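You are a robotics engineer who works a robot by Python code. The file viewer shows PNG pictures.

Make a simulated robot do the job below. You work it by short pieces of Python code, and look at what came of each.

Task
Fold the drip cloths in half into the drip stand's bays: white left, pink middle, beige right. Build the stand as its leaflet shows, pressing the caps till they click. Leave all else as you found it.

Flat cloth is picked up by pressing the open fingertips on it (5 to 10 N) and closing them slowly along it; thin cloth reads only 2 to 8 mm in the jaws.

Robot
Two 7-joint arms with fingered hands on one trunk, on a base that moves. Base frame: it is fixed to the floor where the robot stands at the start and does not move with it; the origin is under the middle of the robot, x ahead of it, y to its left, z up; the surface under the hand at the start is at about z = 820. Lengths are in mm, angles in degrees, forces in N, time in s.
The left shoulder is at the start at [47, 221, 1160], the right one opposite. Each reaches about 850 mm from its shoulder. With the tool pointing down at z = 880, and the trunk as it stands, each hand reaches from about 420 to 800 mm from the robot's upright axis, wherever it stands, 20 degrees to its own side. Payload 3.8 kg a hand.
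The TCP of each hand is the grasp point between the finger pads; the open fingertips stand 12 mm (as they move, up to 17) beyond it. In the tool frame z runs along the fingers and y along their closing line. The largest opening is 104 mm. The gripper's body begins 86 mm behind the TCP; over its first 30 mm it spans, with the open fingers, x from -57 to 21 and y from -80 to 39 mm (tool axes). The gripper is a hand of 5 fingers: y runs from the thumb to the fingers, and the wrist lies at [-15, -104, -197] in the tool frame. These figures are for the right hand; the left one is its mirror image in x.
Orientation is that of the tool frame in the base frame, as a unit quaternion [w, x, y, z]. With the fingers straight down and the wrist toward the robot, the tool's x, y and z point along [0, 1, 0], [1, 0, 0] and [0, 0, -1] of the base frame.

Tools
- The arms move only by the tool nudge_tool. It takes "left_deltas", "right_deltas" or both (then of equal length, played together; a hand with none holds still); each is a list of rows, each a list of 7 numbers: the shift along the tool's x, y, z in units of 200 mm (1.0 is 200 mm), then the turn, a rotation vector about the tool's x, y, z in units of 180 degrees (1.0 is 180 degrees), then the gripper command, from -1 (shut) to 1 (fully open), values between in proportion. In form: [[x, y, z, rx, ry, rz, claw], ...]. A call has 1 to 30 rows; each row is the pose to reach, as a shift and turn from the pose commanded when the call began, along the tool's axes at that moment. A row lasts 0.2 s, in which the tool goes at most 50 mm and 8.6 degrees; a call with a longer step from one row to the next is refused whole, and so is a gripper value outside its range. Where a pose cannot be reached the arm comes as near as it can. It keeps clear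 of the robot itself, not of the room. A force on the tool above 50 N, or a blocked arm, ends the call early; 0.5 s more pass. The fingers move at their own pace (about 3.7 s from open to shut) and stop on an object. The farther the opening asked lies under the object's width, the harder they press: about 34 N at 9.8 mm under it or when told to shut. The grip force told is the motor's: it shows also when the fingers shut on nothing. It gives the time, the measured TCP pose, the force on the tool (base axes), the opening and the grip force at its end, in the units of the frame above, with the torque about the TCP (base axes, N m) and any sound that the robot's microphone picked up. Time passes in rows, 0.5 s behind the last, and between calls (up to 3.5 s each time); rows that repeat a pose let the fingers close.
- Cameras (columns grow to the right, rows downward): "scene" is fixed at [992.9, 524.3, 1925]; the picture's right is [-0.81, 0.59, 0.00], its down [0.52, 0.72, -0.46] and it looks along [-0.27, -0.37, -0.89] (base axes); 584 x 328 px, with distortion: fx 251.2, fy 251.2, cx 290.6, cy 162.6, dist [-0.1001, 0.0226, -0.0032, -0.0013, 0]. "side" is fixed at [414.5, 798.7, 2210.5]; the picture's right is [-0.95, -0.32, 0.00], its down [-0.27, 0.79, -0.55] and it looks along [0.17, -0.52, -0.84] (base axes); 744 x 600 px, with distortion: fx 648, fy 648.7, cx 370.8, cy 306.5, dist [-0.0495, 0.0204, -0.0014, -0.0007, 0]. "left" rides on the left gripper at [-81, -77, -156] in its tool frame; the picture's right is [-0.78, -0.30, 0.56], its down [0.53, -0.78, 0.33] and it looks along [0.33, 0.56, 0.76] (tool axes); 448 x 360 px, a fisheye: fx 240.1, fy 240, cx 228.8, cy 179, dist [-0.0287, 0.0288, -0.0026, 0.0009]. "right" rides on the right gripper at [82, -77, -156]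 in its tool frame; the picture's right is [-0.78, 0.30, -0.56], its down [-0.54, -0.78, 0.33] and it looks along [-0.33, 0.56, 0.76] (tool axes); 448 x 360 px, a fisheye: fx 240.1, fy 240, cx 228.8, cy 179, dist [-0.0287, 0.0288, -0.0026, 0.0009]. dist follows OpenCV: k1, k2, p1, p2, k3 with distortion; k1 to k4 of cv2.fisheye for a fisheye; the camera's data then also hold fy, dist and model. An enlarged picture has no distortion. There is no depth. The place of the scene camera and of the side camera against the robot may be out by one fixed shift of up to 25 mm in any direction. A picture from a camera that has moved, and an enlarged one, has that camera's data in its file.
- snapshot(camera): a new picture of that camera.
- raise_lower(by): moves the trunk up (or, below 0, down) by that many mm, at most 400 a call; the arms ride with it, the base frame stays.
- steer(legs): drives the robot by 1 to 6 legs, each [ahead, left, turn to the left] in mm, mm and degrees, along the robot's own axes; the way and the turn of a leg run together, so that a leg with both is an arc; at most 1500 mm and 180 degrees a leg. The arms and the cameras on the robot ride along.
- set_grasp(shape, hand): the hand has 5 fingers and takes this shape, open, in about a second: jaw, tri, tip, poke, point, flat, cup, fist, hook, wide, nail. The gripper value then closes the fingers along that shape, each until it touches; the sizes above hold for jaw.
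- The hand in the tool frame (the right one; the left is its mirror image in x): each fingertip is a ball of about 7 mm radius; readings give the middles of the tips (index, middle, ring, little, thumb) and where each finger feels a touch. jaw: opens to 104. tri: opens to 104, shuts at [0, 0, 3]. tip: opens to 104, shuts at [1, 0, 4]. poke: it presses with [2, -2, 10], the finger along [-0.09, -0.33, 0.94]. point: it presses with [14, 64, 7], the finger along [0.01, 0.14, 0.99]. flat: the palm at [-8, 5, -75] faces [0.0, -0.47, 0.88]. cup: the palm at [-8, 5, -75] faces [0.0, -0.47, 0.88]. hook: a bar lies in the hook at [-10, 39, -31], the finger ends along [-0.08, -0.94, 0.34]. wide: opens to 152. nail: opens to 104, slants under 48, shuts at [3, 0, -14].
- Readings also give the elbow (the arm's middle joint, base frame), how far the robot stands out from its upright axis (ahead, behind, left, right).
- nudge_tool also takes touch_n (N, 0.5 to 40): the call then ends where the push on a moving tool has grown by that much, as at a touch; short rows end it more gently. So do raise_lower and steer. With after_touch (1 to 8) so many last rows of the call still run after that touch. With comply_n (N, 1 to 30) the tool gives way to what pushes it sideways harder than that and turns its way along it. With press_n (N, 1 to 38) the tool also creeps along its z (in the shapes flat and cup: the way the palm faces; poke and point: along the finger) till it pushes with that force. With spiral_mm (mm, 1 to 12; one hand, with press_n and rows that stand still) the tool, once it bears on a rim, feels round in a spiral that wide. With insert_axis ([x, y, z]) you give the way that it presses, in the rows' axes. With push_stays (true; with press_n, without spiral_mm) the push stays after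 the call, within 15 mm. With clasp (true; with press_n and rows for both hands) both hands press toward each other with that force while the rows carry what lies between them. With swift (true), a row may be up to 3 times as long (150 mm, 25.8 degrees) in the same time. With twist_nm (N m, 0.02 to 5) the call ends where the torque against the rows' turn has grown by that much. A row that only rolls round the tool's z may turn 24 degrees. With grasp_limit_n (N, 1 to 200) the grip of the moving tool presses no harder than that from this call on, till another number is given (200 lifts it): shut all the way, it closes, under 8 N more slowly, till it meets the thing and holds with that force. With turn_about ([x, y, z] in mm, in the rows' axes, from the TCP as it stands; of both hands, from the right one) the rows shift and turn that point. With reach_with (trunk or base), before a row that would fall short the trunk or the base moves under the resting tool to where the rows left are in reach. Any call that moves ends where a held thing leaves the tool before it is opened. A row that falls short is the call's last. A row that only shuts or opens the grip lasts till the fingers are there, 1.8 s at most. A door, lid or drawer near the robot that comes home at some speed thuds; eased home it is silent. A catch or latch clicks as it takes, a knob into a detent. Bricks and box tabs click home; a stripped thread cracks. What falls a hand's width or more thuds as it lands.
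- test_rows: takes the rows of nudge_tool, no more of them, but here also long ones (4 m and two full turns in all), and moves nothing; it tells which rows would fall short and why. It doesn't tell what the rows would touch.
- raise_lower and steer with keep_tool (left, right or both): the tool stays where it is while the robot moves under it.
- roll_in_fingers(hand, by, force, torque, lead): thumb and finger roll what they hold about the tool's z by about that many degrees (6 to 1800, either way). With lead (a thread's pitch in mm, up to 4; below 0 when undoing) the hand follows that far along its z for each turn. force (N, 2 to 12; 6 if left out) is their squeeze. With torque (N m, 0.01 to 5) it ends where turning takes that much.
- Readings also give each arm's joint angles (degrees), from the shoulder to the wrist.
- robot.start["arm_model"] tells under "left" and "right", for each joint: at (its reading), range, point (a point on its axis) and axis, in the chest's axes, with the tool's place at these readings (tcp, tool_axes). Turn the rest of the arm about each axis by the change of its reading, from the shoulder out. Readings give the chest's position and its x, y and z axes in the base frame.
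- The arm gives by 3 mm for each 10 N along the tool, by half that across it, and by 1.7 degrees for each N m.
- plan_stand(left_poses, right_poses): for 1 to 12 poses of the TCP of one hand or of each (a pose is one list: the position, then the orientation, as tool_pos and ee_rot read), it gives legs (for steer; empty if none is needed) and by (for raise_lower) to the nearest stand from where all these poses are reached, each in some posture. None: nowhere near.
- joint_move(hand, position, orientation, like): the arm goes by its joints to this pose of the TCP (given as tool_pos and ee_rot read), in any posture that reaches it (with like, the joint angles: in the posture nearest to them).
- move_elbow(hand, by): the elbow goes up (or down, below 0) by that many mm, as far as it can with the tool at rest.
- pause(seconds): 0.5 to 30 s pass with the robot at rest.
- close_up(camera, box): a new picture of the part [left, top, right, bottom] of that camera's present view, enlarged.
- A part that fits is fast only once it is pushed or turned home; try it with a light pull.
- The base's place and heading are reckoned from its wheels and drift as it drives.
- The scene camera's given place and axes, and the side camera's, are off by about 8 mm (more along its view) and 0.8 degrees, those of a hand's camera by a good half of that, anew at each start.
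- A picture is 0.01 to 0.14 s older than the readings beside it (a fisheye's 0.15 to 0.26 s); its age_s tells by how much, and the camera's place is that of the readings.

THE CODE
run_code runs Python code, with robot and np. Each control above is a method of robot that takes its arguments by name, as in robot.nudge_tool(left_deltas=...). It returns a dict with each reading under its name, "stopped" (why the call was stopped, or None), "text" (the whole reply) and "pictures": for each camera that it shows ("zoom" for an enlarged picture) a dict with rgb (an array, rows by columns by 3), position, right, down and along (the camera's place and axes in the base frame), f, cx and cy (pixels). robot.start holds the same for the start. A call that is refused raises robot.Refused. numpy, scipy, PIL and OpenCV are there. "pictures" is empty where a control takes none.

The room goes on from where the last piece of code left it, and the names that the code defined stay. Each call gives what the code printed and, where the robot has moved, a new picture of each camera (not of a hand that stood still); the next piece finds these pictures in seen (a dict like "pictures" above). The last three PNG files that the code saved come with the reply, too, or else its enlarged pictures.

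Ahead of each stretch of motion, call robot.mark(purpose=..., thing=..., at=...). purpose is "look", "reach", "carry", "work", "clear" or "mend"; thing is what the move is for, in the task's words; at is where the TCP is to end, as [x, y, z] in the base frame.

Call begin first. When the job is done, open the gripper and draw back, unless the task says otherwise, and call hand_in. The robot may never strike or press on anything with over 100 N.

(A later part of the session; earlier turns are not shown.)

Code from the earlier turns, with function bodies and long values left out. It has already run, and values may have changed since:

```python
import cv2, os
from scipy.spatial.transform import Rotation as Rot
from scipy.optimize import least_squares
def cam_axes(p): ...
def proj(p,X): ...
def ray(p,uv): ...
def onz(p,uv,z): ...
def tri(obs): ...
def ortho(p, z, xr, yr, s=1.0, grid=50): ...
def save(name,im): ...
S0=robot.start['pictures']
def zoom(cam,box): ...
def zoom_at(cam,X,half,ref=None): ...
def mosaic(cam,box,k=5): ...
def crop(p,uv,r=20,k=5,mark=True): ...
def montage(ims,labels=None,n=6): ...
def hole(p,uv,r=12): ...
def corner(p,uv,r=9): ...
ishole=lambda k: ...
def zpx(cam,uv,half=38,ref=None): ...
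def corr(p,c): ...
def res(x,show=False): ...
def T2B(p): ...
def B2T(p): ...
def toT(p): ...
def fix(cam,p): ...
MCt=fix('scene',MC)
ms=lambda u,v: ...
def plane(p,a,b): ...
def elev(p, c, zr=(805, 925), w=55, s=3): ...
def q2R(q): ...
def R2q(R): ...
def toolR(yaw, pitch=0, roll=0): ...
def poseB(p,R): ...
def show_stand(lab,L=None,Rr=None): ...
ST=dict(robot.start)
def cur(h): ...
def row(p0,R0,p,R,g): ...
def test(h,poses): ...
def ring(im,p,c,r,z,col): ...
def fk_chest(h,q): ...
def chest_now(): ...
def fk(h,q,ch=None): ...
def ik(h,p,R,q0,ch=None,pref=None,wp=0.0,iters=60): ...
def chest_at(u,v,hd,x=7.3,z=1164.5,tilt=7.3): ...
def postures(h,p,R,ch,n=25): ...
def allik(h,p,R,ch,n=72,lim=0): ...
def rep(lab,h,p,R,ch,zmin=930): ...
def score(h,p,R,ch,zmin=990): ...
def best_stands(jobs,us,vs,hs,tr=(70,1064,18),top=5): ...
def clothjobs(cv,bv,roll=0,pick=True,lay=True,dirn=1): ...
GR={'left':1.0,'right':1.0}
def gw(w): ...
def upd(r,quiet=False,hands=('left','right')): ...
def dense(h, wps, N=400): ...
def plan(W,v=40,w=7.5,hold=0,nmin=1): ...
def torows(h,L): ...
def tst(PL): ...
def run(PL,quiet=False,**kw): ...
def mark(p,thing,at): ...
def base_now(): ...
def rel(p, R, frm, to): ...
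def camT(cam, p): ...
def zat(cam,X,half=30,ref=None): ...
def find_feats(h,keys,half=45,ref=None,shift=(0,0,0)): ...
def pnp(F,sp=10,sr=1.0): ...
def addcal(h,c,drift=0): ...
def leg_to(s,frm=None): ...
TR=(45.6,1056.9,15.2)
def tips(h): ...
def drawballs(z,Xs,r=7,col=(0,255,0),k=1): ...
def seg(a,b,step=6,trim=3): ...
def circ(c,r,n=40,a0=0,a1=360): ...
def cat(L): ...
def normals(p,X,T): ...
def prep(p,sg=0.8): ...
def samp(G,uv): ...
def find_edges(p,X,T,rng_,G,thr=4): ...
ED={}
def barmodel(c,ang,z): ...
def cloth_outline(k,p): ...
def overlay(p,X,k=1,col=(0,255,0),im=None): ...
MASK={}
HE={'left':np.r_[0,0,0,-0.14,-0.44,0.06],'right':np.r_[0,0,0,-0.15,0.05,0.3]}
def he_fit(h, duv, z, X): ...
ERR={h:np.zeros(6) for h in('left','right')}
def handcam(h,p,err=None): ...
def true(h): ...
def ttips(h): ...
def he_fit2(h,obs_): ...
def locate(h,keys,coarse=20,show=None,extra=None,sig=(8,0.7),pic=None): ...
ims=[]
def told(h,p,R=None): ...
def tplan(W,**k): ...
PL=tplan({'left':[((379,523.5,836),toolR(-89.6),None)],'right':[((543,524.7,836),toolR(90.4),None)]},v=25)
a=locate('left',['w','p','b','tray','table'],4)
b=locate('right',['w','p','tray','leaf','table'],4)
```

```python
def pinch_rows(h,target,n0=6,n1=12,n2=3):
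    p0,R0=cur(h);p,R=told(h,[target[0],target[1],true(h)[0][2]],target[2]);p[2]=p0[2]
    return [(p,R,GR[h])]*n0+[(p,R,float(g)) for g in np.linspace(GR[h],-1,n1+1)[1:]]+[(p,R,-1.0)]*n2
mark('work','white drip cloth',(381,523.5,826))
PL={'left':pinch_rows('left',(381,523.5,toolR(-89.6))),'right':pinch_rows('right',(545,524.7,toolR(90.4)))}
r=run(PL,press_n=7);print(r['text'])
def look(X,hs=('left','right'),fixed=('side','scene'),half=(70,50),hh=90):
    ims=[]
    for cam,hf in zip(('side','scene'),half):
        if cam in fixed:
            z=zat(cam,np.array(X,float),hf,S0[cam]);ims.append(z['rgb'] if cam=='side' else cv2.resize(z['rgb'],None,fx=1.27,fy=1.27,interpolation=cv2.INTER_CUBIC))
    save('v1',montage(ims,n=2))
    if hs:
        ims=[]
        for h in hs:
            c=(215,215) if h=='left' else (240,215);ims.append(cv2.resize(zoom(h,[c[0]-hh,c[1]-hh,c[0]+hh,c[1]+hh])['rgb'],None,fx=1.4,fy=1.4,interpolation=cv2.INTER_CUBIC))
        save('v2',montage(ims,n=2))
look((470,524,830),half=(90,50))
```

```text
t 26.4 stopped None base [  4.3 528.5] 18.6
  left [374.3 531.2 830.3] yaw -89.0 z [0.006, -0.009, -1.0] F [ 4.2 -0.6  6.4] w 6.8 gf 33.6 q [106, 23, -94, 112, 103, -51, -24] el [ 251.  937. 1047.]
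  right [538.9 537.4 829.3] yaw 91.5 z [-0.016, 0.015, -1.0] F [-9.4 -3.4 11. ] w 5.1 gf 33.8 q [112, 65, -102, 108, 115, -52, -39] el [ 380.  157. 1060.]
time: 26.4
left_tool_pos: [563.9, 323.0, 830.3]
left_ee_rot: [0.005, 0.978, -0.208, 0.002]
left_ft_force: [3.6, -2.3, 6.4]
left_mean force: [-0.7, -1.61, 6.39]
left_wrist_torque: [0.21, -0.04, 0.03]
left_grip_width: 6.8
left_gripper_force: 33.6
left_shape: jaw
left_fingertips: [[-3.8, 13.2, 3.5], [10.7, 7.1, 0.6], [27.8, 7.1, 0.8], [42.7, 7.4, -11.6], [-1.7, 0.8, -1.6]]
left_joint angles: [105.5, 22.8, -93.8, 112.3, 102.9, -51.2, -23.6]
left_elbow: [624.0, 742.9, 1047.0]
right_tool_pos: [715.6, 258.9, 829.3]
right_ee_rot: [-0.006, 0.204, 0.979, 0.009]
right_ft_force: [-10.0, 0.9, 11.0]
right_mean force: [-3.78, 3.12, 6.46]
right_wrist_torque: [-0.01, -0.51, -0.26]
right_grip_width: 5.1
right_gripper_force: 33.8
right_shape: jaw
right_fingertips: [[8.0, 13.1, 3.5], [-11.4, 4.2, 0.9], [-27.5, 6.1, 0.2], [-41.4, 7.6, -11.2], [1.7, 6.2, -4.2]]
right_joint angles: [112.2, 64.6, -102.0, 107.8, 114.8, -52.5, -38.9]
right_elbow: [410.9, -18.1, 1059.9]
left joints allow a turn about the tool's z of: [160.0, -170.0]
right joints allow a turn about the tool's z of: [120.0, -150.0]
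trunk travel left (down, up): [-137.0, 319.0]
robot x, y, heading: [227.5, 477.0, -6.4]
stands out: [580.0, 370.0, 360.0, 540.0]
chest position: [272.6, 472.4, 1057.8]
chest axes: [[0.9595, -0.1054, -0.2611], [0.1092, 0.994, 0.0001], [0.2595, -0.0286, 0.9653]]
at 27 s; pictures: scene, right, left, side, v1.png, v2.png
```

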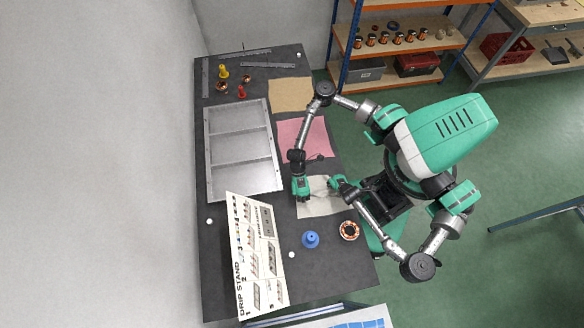

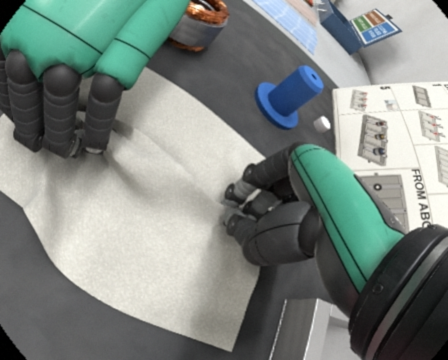

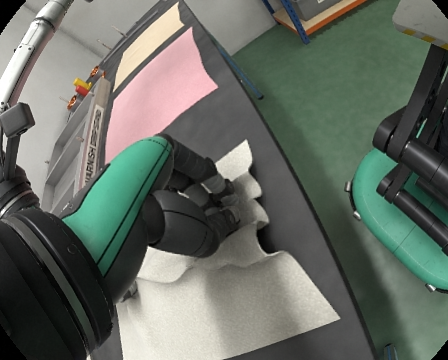

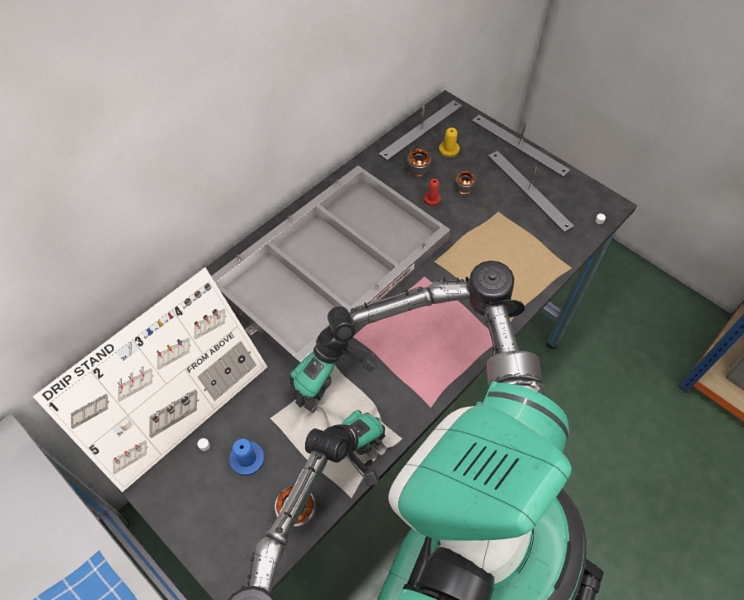

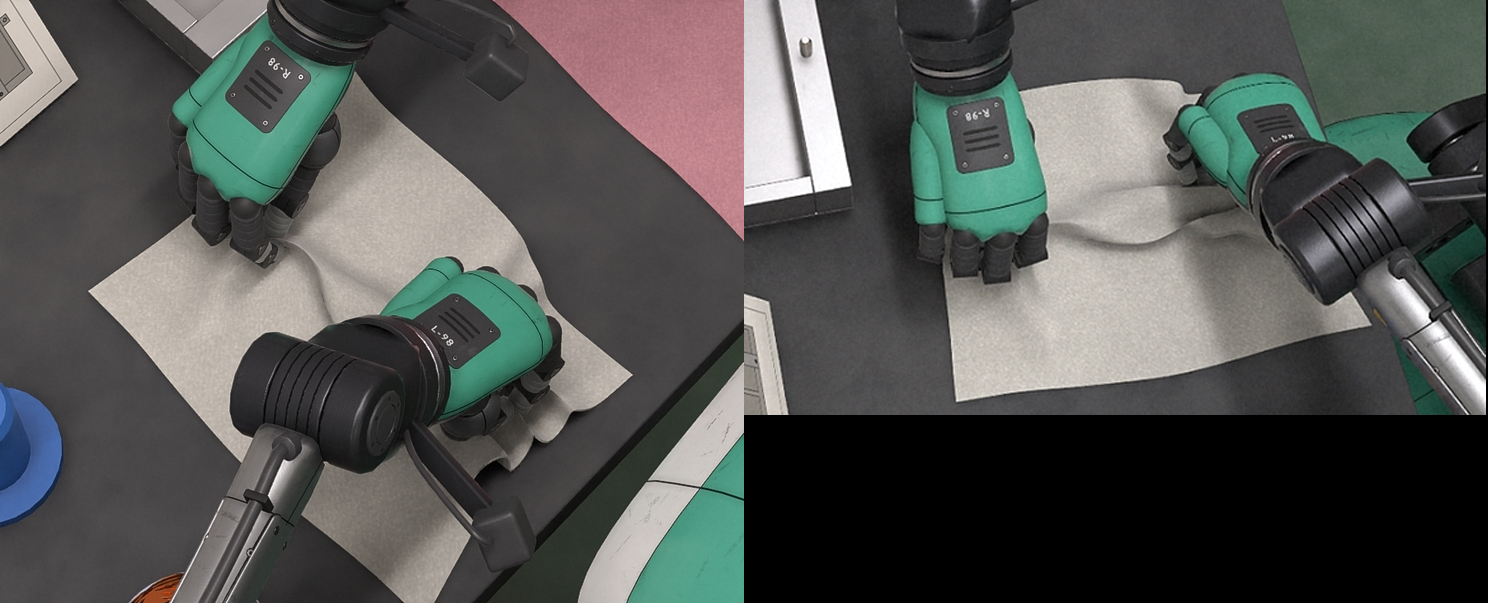

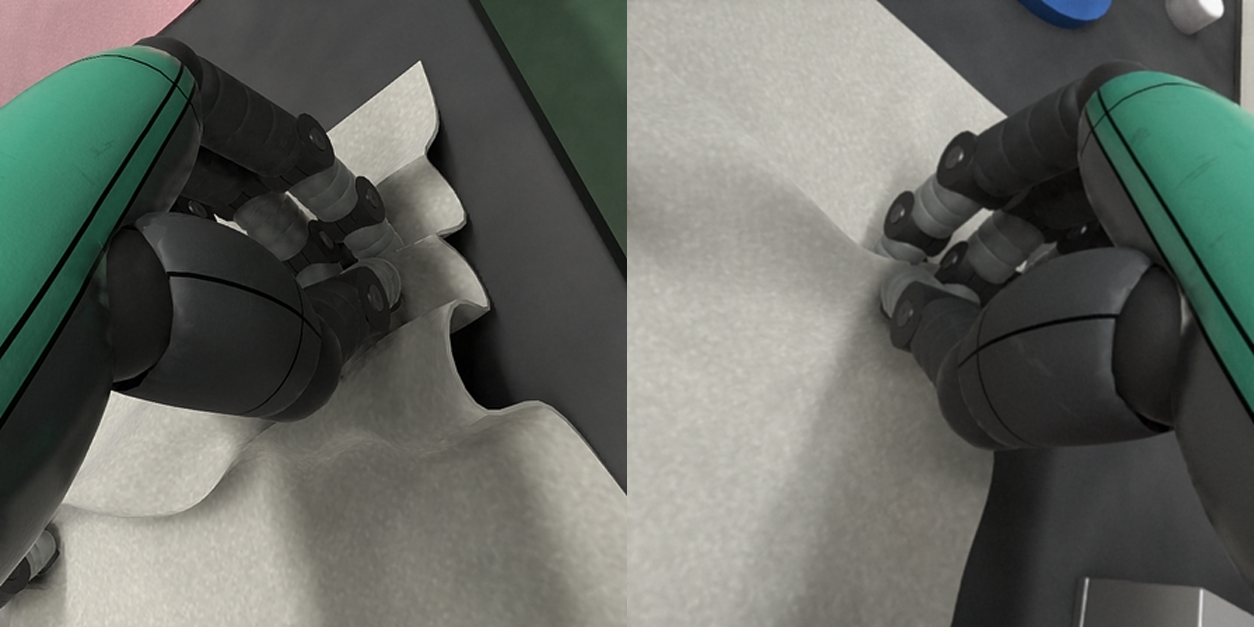

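```python
def orthos(X,z,ur,vr,s=2,half=(100,60),name='a',outline=None):
    ims=[]
    for cam,hf in zip(('side','scene'),half):
        p=zat(cam,np.array(X,float),hf,S0[cam]);im=ortho(p,z,ur,vr,s,20)
        if outline is not None:
            for q in outline: cv2.circle(im,(int((vr[1]-q[1])*s),int((ur[1]-q[0])*s)),1,(255,0,0),-1)
        ims.append(im)
    save(name,montage(ims,n=2))
orthos((470,524,816),816.5,(310,640),(360,690),2.2,(110,60),outline=ED['w'][0])
ims=[zoom('right',[195,175,275,255])['rgb'],zoom('left',[185,165,275,255])['rgb'],zoom('right',[10,90,130,210])['rgb'],zoom('left',[90,250,170,330])['rgb']]
save('b',cv2.resize(montage(ims,n=2),None,fx=1.3,fy=1.3))
```

```text
at 27 s; pictures: a.png, b.png
```

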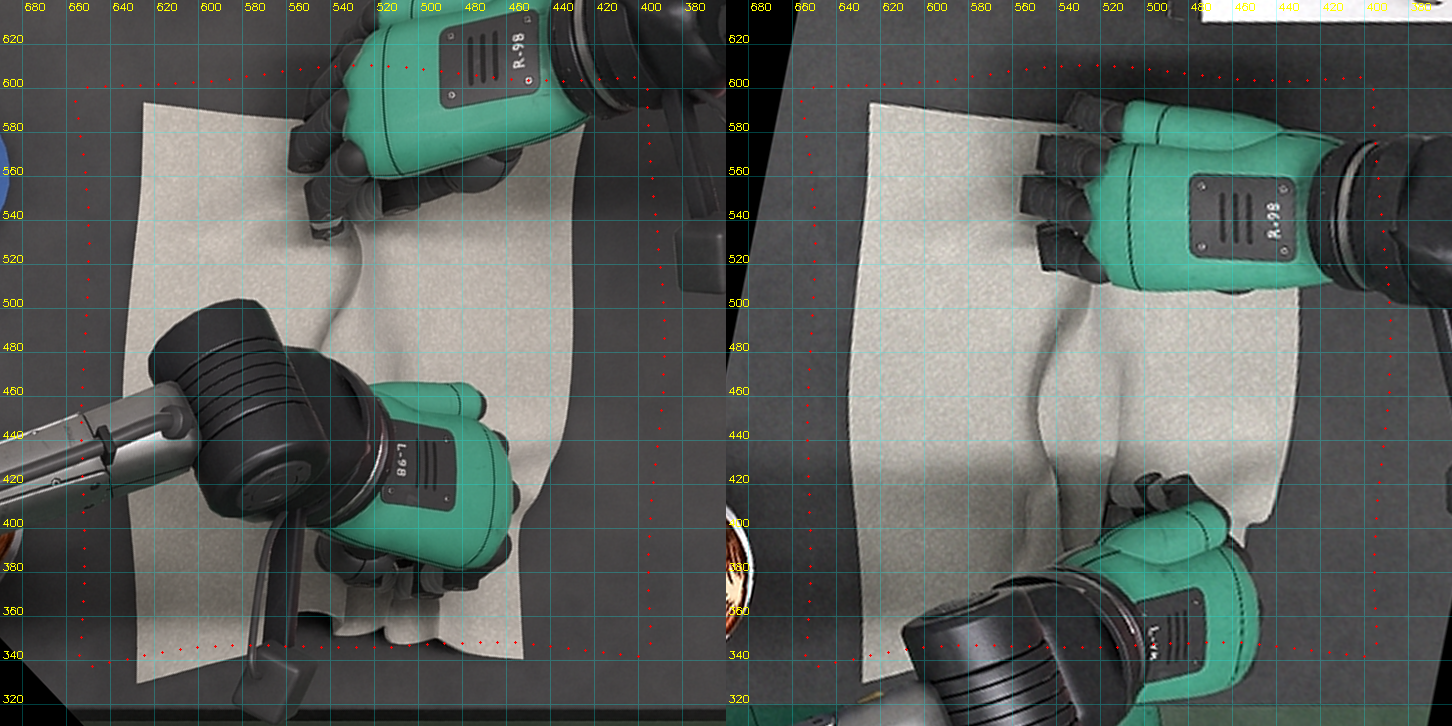

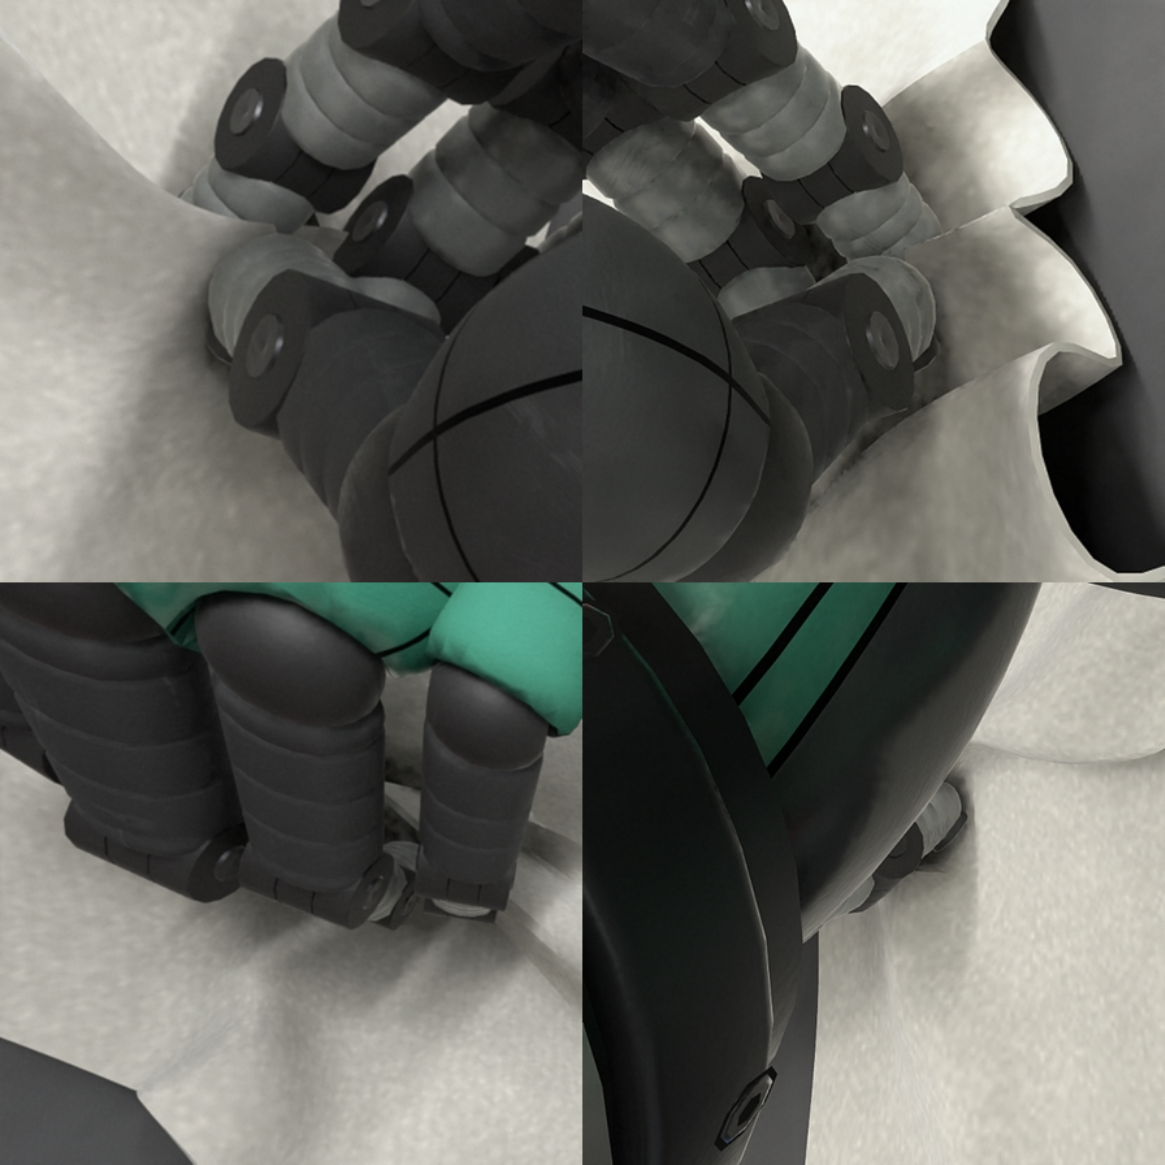

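```python
mark('carry','white drip cloth',(710,428,832))
W={h:[(cur(h)[0]*[1,1,0]+[du,0,1003],None,None)] for h,du in(('left',0.5),('right',-0.5))}
PL=plan(W,v=20,hold=2)
if tst(PL): r=run(PL)
look((470,524,940),half=(90,55),hh=120)
```

```text
test 12 rows: every row is in reach
t 29.4 stopped None base [  4.1 528.6] 18.7
  left [ 374.9  531.1 1000.3] yaw -89.5 z [0.002, -0.002, -1.0] F [ 0.2 -0.4 -0.7] w 2.3 gf 34.1 q [119, 20, -78, 105, 120, -68, -21] el [ 250.  925. 1118.]
  right [539.3 538.8 997. ] yaw 91.5 z [-0.012, 0.007, -1.0] F [-5.3  0.1 -1.4] w 2.7 gf 34.2 q [127, 61, -93, 102, 123, -72, -31] el [ 381.  169. 1108.]
at 31 s; pictures: scene, right, left, side, v1.png, v2.png
```

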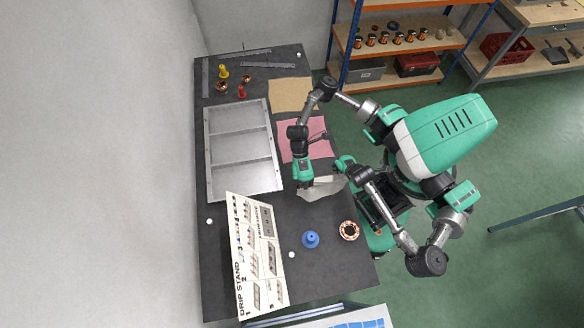

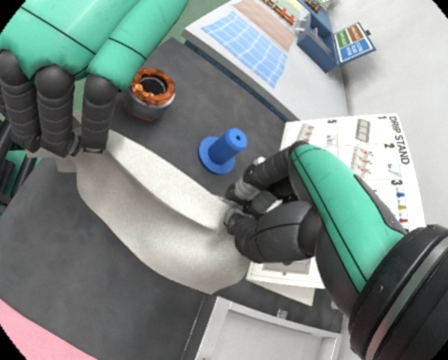

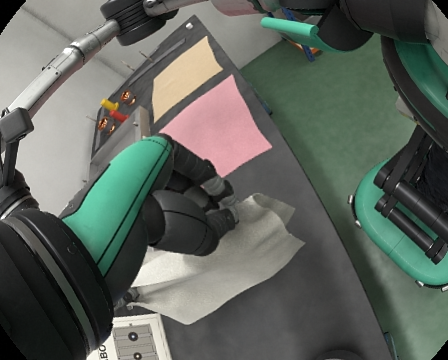

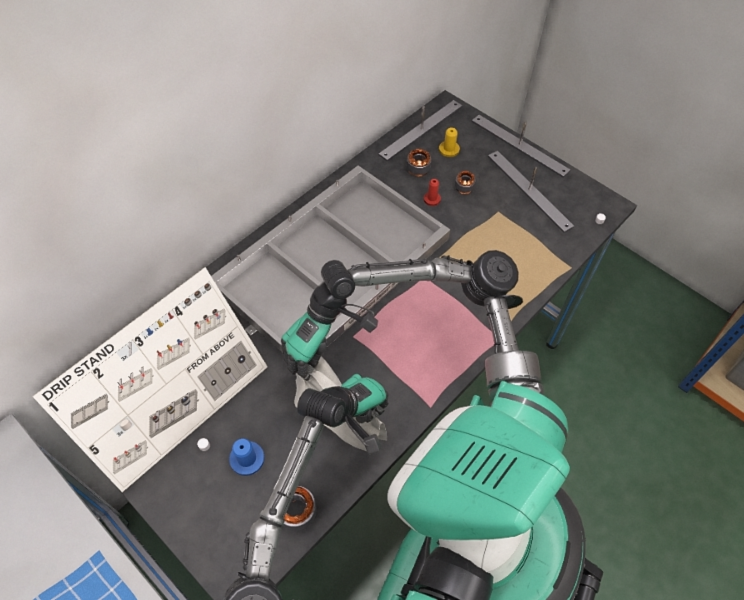

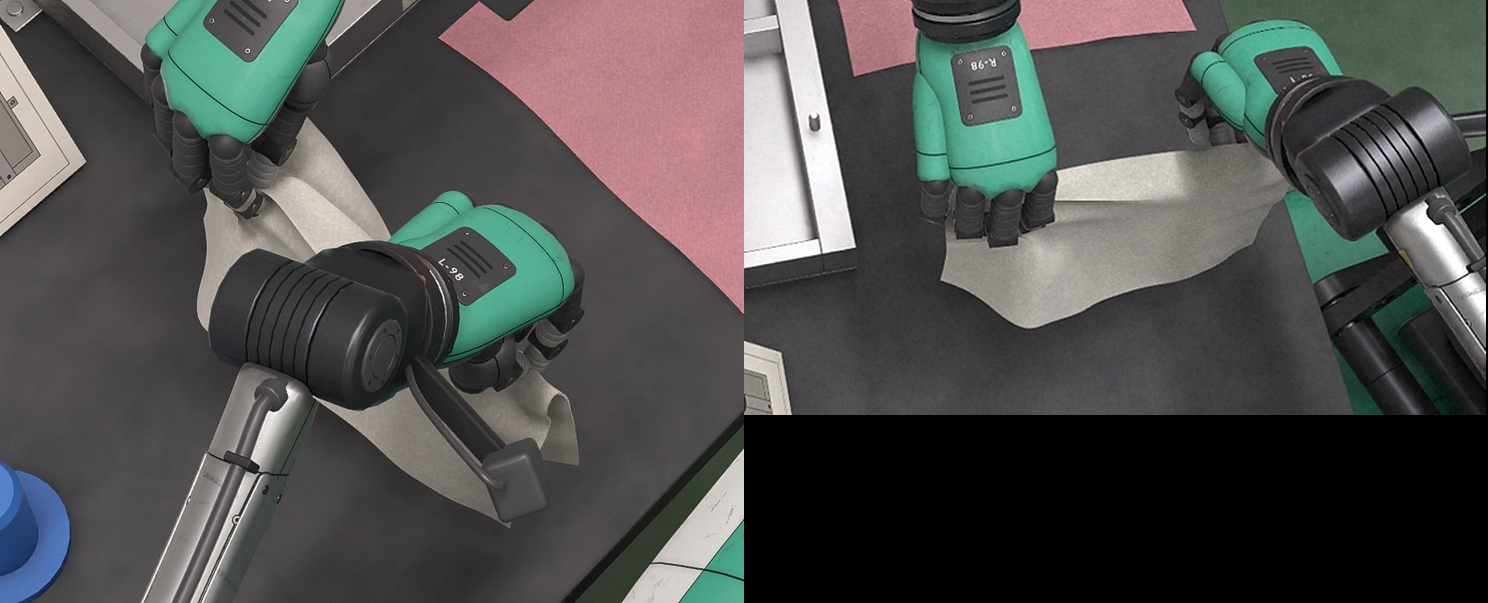

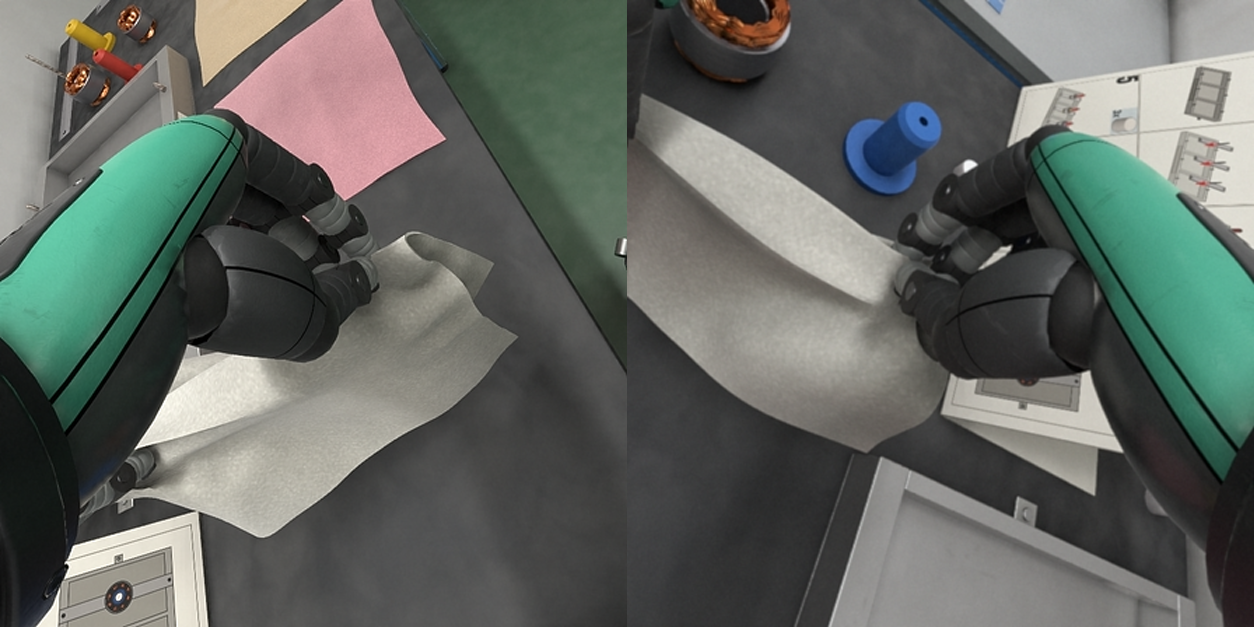

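```python
def redense(E,step=2):
    X,T=E;return X,T
locate('left',['p','b','tray','table','leaf'],6);locate('right',['p','tray','leaf','table'],6)
def hz(h,box): return handcam(h,zoom(h,box))
V={'side':zat('side',np.array((470,524,940.)),90,S0['side']),'scene':zat('scene',np.array((470,524,940.)),55,S0['scene']),'left':hz('left',[110,150,320,360]),'right':hz('right',[30,100,270,340])}
def big(p,k): return cv2.resize(p['rgb'],None,fx=k,fy=k,interpolation=cv2.INTER_CUBIC)
save('a',big(V['left'],2));save('b',big(V['right'],2))
print('NL',tri([(V['side'],(511,527)),(handcam('left',seen['left']),(306,243))]))
print('NR',tri([(V['side'],(579,465)),(handcam('left',seen['left']),(295,209))]))
print('FL',tri([(V['scene'],((940-744)/1.27,281/1.27)),(handcam('left',seen['left']),(139,305))]))
print('Lbulge',tri([(V['scene'],((1028-744)/1.27,328/1.27)),(handcam('left',seen['left']),(188,324))]))
print('FR',tri([(V['side'],(302,110)),(handcam('right',seen['right']),(213,295))]))
print(true('left')[0],true('right')[0])
```

```text
left err [ 4.9 -6.7 -1.5] [0.06, 0.21, -0.33] pts 270 / 294 med px 0.18 true [379.9 524.4 998.8]
right err [  6.3 -12.9  -2.6] [0.29, 0.14, -0.64] pts 285 / 321 med px 0.19 true [545.6 525.9 994.4]
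NL (array([373. , 521.7, 784. ]), [np.float64(0.2621067310058136), np.float64(0.26210673100573983)])
NR (array([349.3, 495.2, 871.5]), [np.float64(0.5178835551321049), np.float64(0.5178835551319463)])
FL (array([588.8, 550.7, 943.9]), [np.float64(4.781868302644808), np.float64(4.781868302645026)])
Lbulge (array([536.7, 586.4, 909.6]), [np.float64(0.8447133933059726), np.float64(0.8447133933059152)])
FR (array([573.2, 474.3, 949.9]), [np.float64(1.0581721433113778), np.float64(1.058172143311395)])
[379.9 524.4 998.8] [545.6 525.9 994.4]
at 31 s; pictures: a.png, b.png
```

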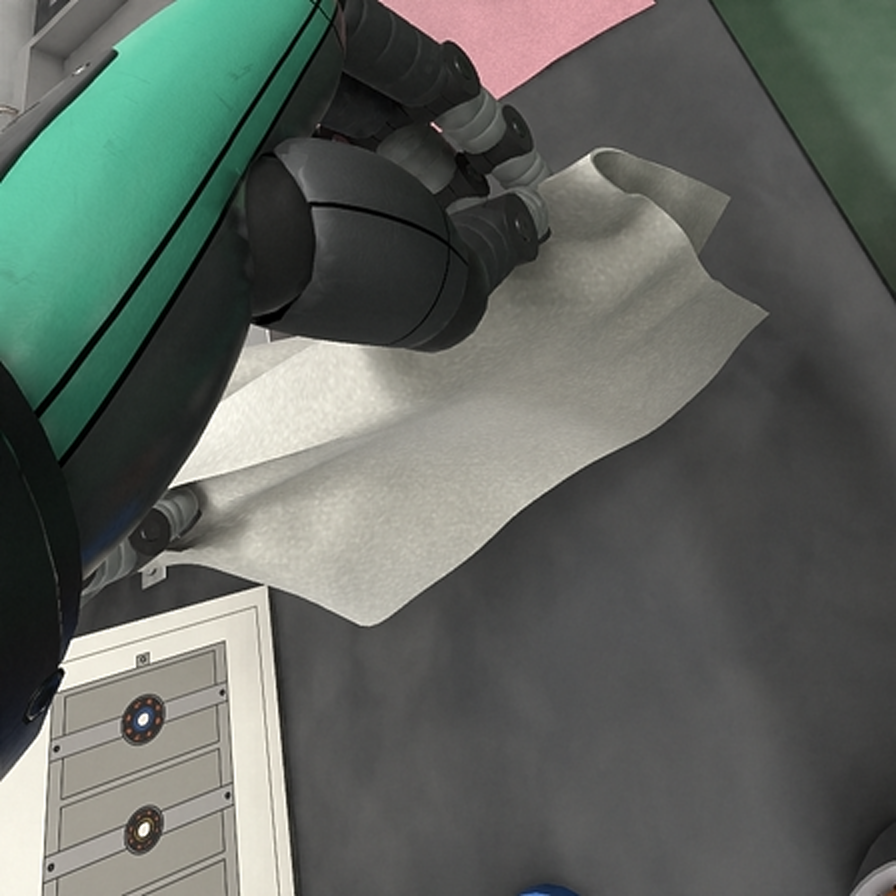

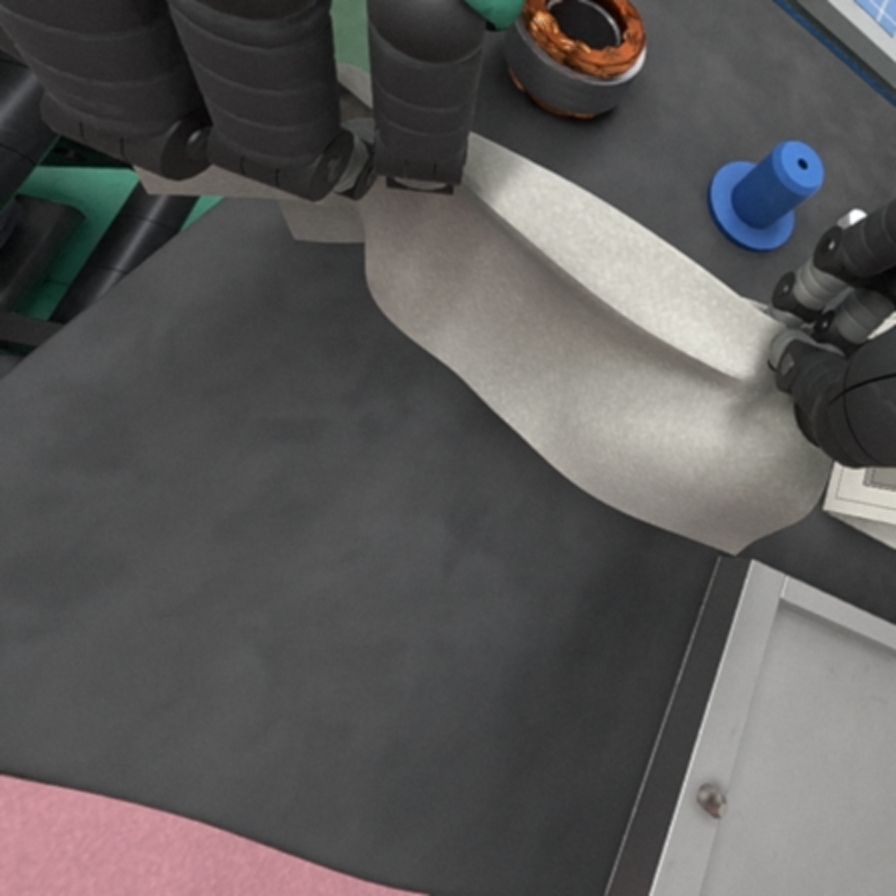

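```python
h2=lambda u,v:((u+.5)/2-.5,(v+.5)/2-.5)
print('NL',tri([(V['left'],h2(768,314)),(V['right'],h2(296,240)),(V['side'],(511,527))]))
print('NR',tri([(V['left'],h2(730,197)),(V['right'],h2(145,193)),(V['side'],(579,465))]))
print('NR b',tri([(V['left'],h2(730,197)),(V['right'],h2(296,240))]))
print('NL b',tri([(V['left'],h2(768,314)),(V['scene'],((1255-744)/1.27,243/1.27))]))
for z in(880,900,920,940): print(z,'FL',onz(V['scene'],((940-744)/1.27,281/1.27),z)[0],'FR',onz(V['right'],h2(736,553),z)[0],'NR',onz(V['left'],h2(730,197),z)[0],'NL',onz(V['left'],h2(768,314),z)[0],'r296',onz(V['right'],h2(296,240),z)[0],'r145',onz(V['right'],h2(145,193),z)[0])
def chest_for(s): return chest_at(s[0],s[1],s[2],*TR)
jobs=[('right',(874,290,990),toolR(90)),('right',(874,330,900),toolR(90)),('right',(874,440,835),toolR(90)),('left',(709,290,990),toolR(-90)),('left',(709,440,835),toolR(-90))]
best_stands(jobs,(150,160),range(280,460,20),(14,17,20,23,26),TR)
```

```text
NL (array([362.4, 533.7, 834.3]), [np.float64(2.1859421121421097), np.float64(0.4801243012111308), np.float64(1.9295903087377568)])
NR (array([342.4, 505.6, 902. ]), [np.float64(1.547595843462801), np.float64(0.4185881217029363), np.float64(1.153757868381895)])
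NR b (array([361.6, 510. , 881.5]), [np.float64(18.26961439412731), np.float64(18.2696143941274)])
NL b (array([360.7, 537.8, 851.9]), [np.float64(0.8078638465345674), np.float64(0.8078638465345185)])
880 FL [582.5 533.2 880. ] FR [610.4 484.8 880. ] NR [347.4 498.1 880. ] NL [355.2 543.3 880. ] r296 [376.3 520.8 880. ] r145 [331.5 510.8 880. ]
900 FL [584.5 540.3 900. ] FR [599.6 481.9 900. ] NR [343.9 505.8 900. ] NL [351.1 547.8 900. ] r296 [382.6 515.2 900. ] r145 [341.  505.9 900. ]
920 FL [586.4 547.3 920. ] FR [588.7 478.9 920. ] NR [340.4 513.6 920. ] NL [347.  552.3 920. ] r296 [388.8 509.6 920. ] r145 [350.6 501.1 920. ]
940 FL [588.3 554.4 940. ] FR [577.8 476.  940. ] NR [336.9 521.3 940. ] NL [342.9 556.8 940. ] r296 [395.1 504.1 940. ] r145 [360.1 496.2 940. ]
   6 (160, 340, 20, array([13., 19.,  9.,  6., 28.]))
   6 (160, 360, 17, array([ 9., 15.,  6.,  8., 33.]))
   6 (160, 320, 20, array([12., 18.,  6.,  9., 28.]))
   5 (160, 300, 23, array([16., 21.,  8.,  5., 22.]))
   4 (160, 280, 23, array([15., 19.,  4.,  8., 22.]))
at 31 s; pictures: none, as the robot has not moved
```

```python
zl=hz('left',[300,0,448,200]);zs=zat('scene',np.array((120,520,800.)),55,S0['scene']);zs2=zat('side',np.array((120,450,800.)),110,S0['side'])
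b=base_now()
def body_overlay(p,k):
    im=big(p,k);c,C=chest_now();a=np.linspace(0,2*np.pi,90)
    for zc,col in((-135,(255,255,0)),(-195,(255,0,0))):
        X=np.c_[-10+150*np.cos(a),150*np.sin(a),np.full(90,zc)]@C.T+c;overlay(p,X,k,col,im)
    Rz=Rot.from_euler('z',b[2],degrees=True).as_matrix()
    X=np.vstack([seg((100,-150,750),(100,150,750),10)[0],seg((100,-150,750),(-50,-150,750),10)[0],seg((100,150,750),(-50,150,750),10)[0]])@Rz.T+[b[0],b[1],0];overlay(p,X,k,(0,0,255),im)
    return im
save('a',body_overlay(zl,2));save('b',body_overlay(zs,2));save('c',body_overlay(MCt,1)[:800,800:])
print(robot.plan_stand(left_poses=[poseB((709,310,1000),toolR(-90)),poseB((709,430,835),toolR(-90))],right_poses=[poseB((874,290,980),toolR(90)),poseB((874,430,835),toolR(90))])['text'])
```

```text
legs: [[150.0, -225.0, 0.0]]
by: 0.0
at 31 s; pictures: scene, side, a.png, b.png, c.png
```

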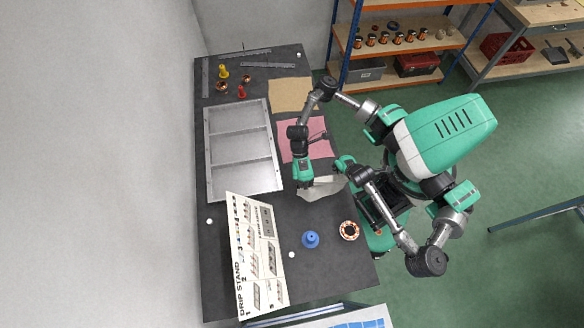

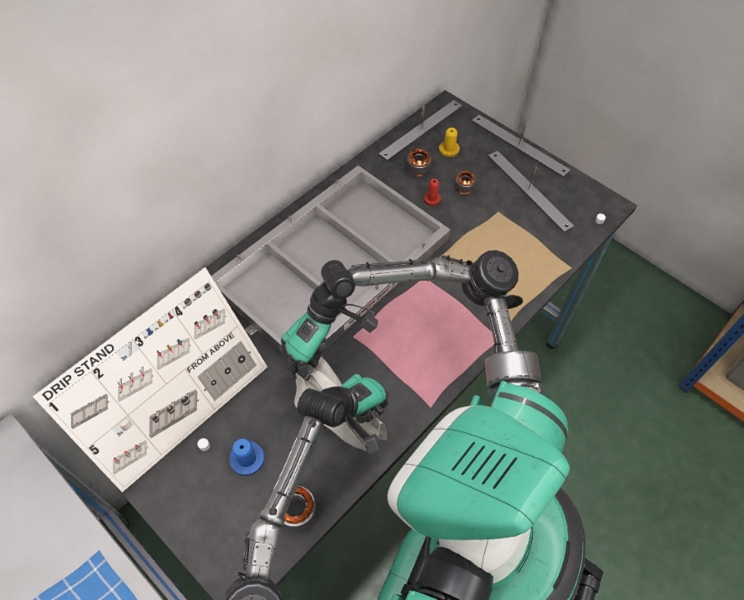

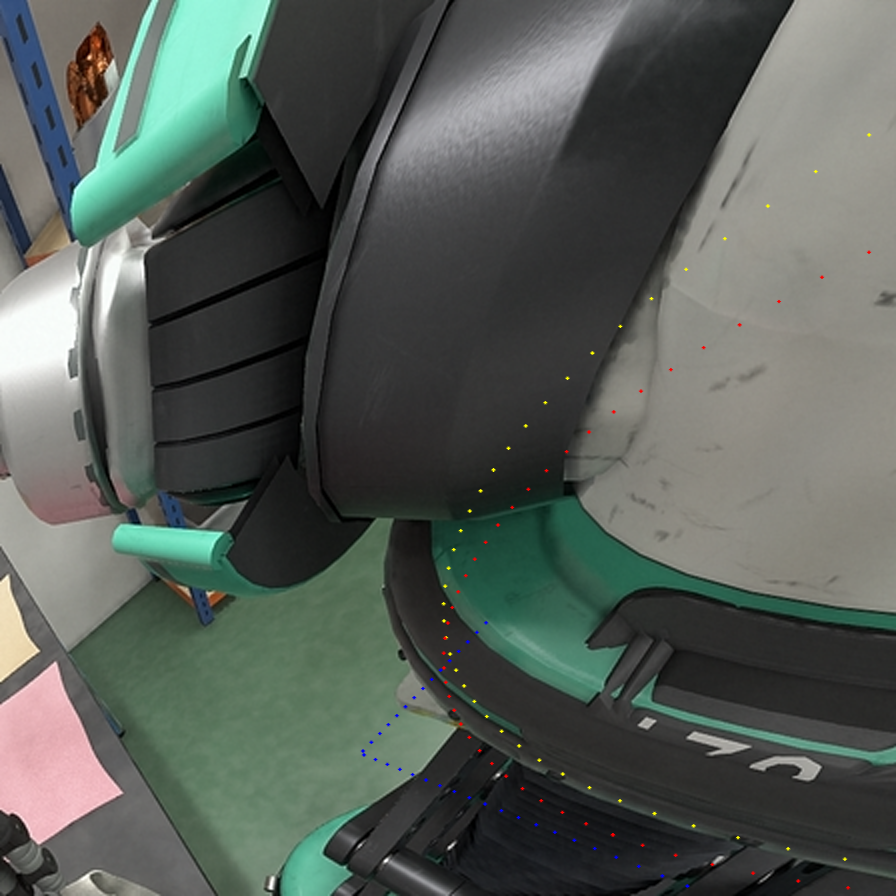

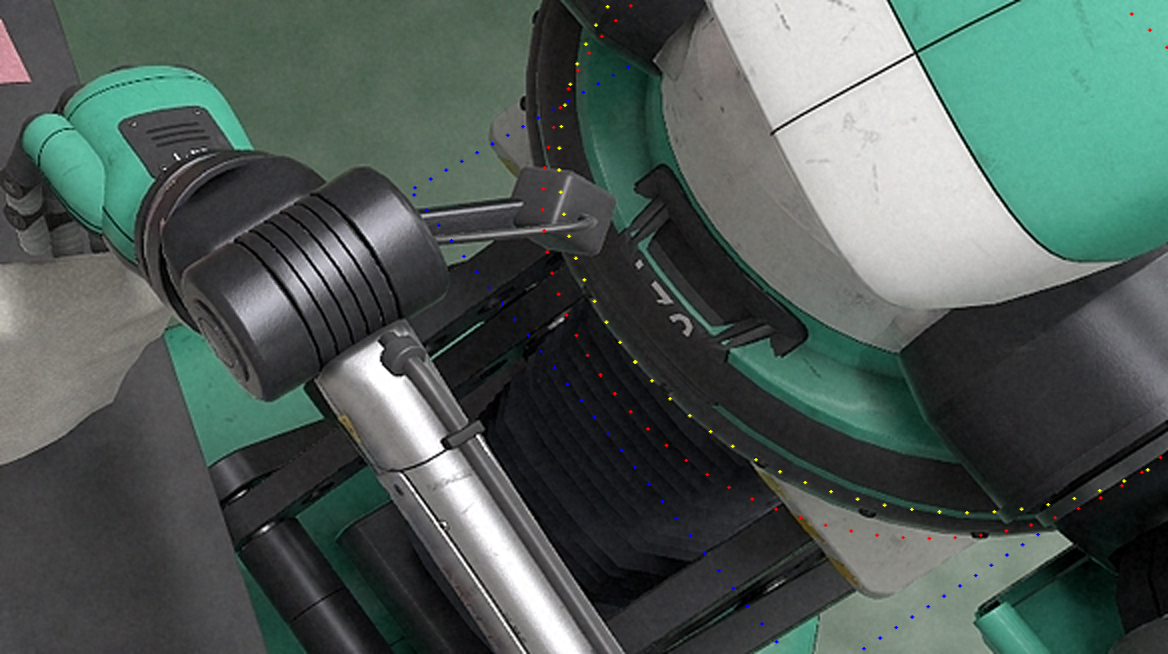

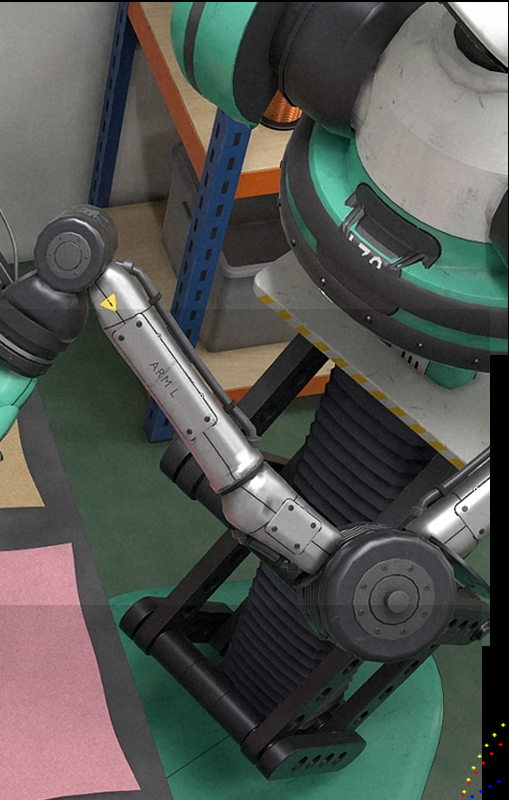

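```python
Rz=Rot.from_euler('z',b[2],degrees=True).as_matrix()
for nm,a_,b_ in(('bolt',(403,654),(523,103)),('plat',(399,697),(491,135))):
    X,e=tri([(zl,h2(*a_)),(zs,h2(*b_))]);print(nm,X,np.round(e,1),'robot axes',Rz.T@(X-[b[0],b[1],0]))
jobs=[('right',(874,280,990),toolR(90)),('right',(874,280,905),toolR(90)),('right',(874,440,835),toolR(90)),('left',(709,312,1020),toolR(-90)),('left',(709,440,835),toolR(-90))]
best_stands(jobs,(175,),range(280,440,20),(14,17,20),TR)
```

```text
bolt [154.9 452.6 910.7] [0.1 0.1] robot axes [ 118.3 -120.3  910.7]
plat [124.1 422.5 811.2] [0.7 0.7] robot axes [  79.6 -139.   811.2]
   13 (175, 360, 17, array([16., 23., 13., 15., 39.]))
   13 (175, 320, 20, array([20., 27., 13., 15., 36.]))
   12 (175, 340, 20, array([20., 28., 16., 12., 36.]))
   11 (175, 380, 17, array([16., 23., 16., 11., 36.]))
   11 (175, 400, 14, array([11., 18., 12., 14., 39.]))
at 31 s; pictures: none, as the robot has not moved
```

```python
best_stands(jobs,(185,),range(340,460,20),(12,),TR,top=4)
S2=(185-6,385+9,12)
r=upd(robot.steer(legs=[leg_to(S2)]))
a=locate('left',['p','b','tray','table','leaf'],12);b=locate('right',['p','tray','leaf','table'],12);save('a',montage([a,b],n=2))
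```

```text
12 (185, 400, 12, array([12., 19., 13., 19., 44.]))
   12 (185, 420, 12, array([12., 19., 15., 16., 41.]))
   11 (185, 380, 12, array([13., 20., 11., 23., 45.]))
   11 (185, 440, 12, array([11., 18., 17., 11., 38.]))
t 33.2 stopped None base [180.8 397.3] 12.3
  left [ 546.7  357.2 1000.6] yaw -96.2 z [0.004, -0.001, -1.0] F [ 0.1 -0.5 -0.5] w 2.3 gf 34.2 q [118, 20, -78, 105, 120, -68, -21] el [ 470.  761. 1118.]
  right [711.  345.8 998.1] yaw 84.9 z [-0.009, 0.006, -1.0] F [-5.5  0.6 -1.1] w 2.3 gf 33.6 q [127, 61, -93, 102, 123, -72, -31] el [ 513.   -3. 1108.]
left err [ -0.3 -10.2  -2. ] [0.16, 0.03, -0.26] pts 421 / 482 med px 0.22 true [546.4 347.  998.6]
right err [  2.5 -15.2  -1.2] [0.1, 0.49, -0.72] pts 359 / 451 med px 0.27 true [713.5 330.6 996.9]
at 35 s; pictures: scene, right, left, side, a.png
```

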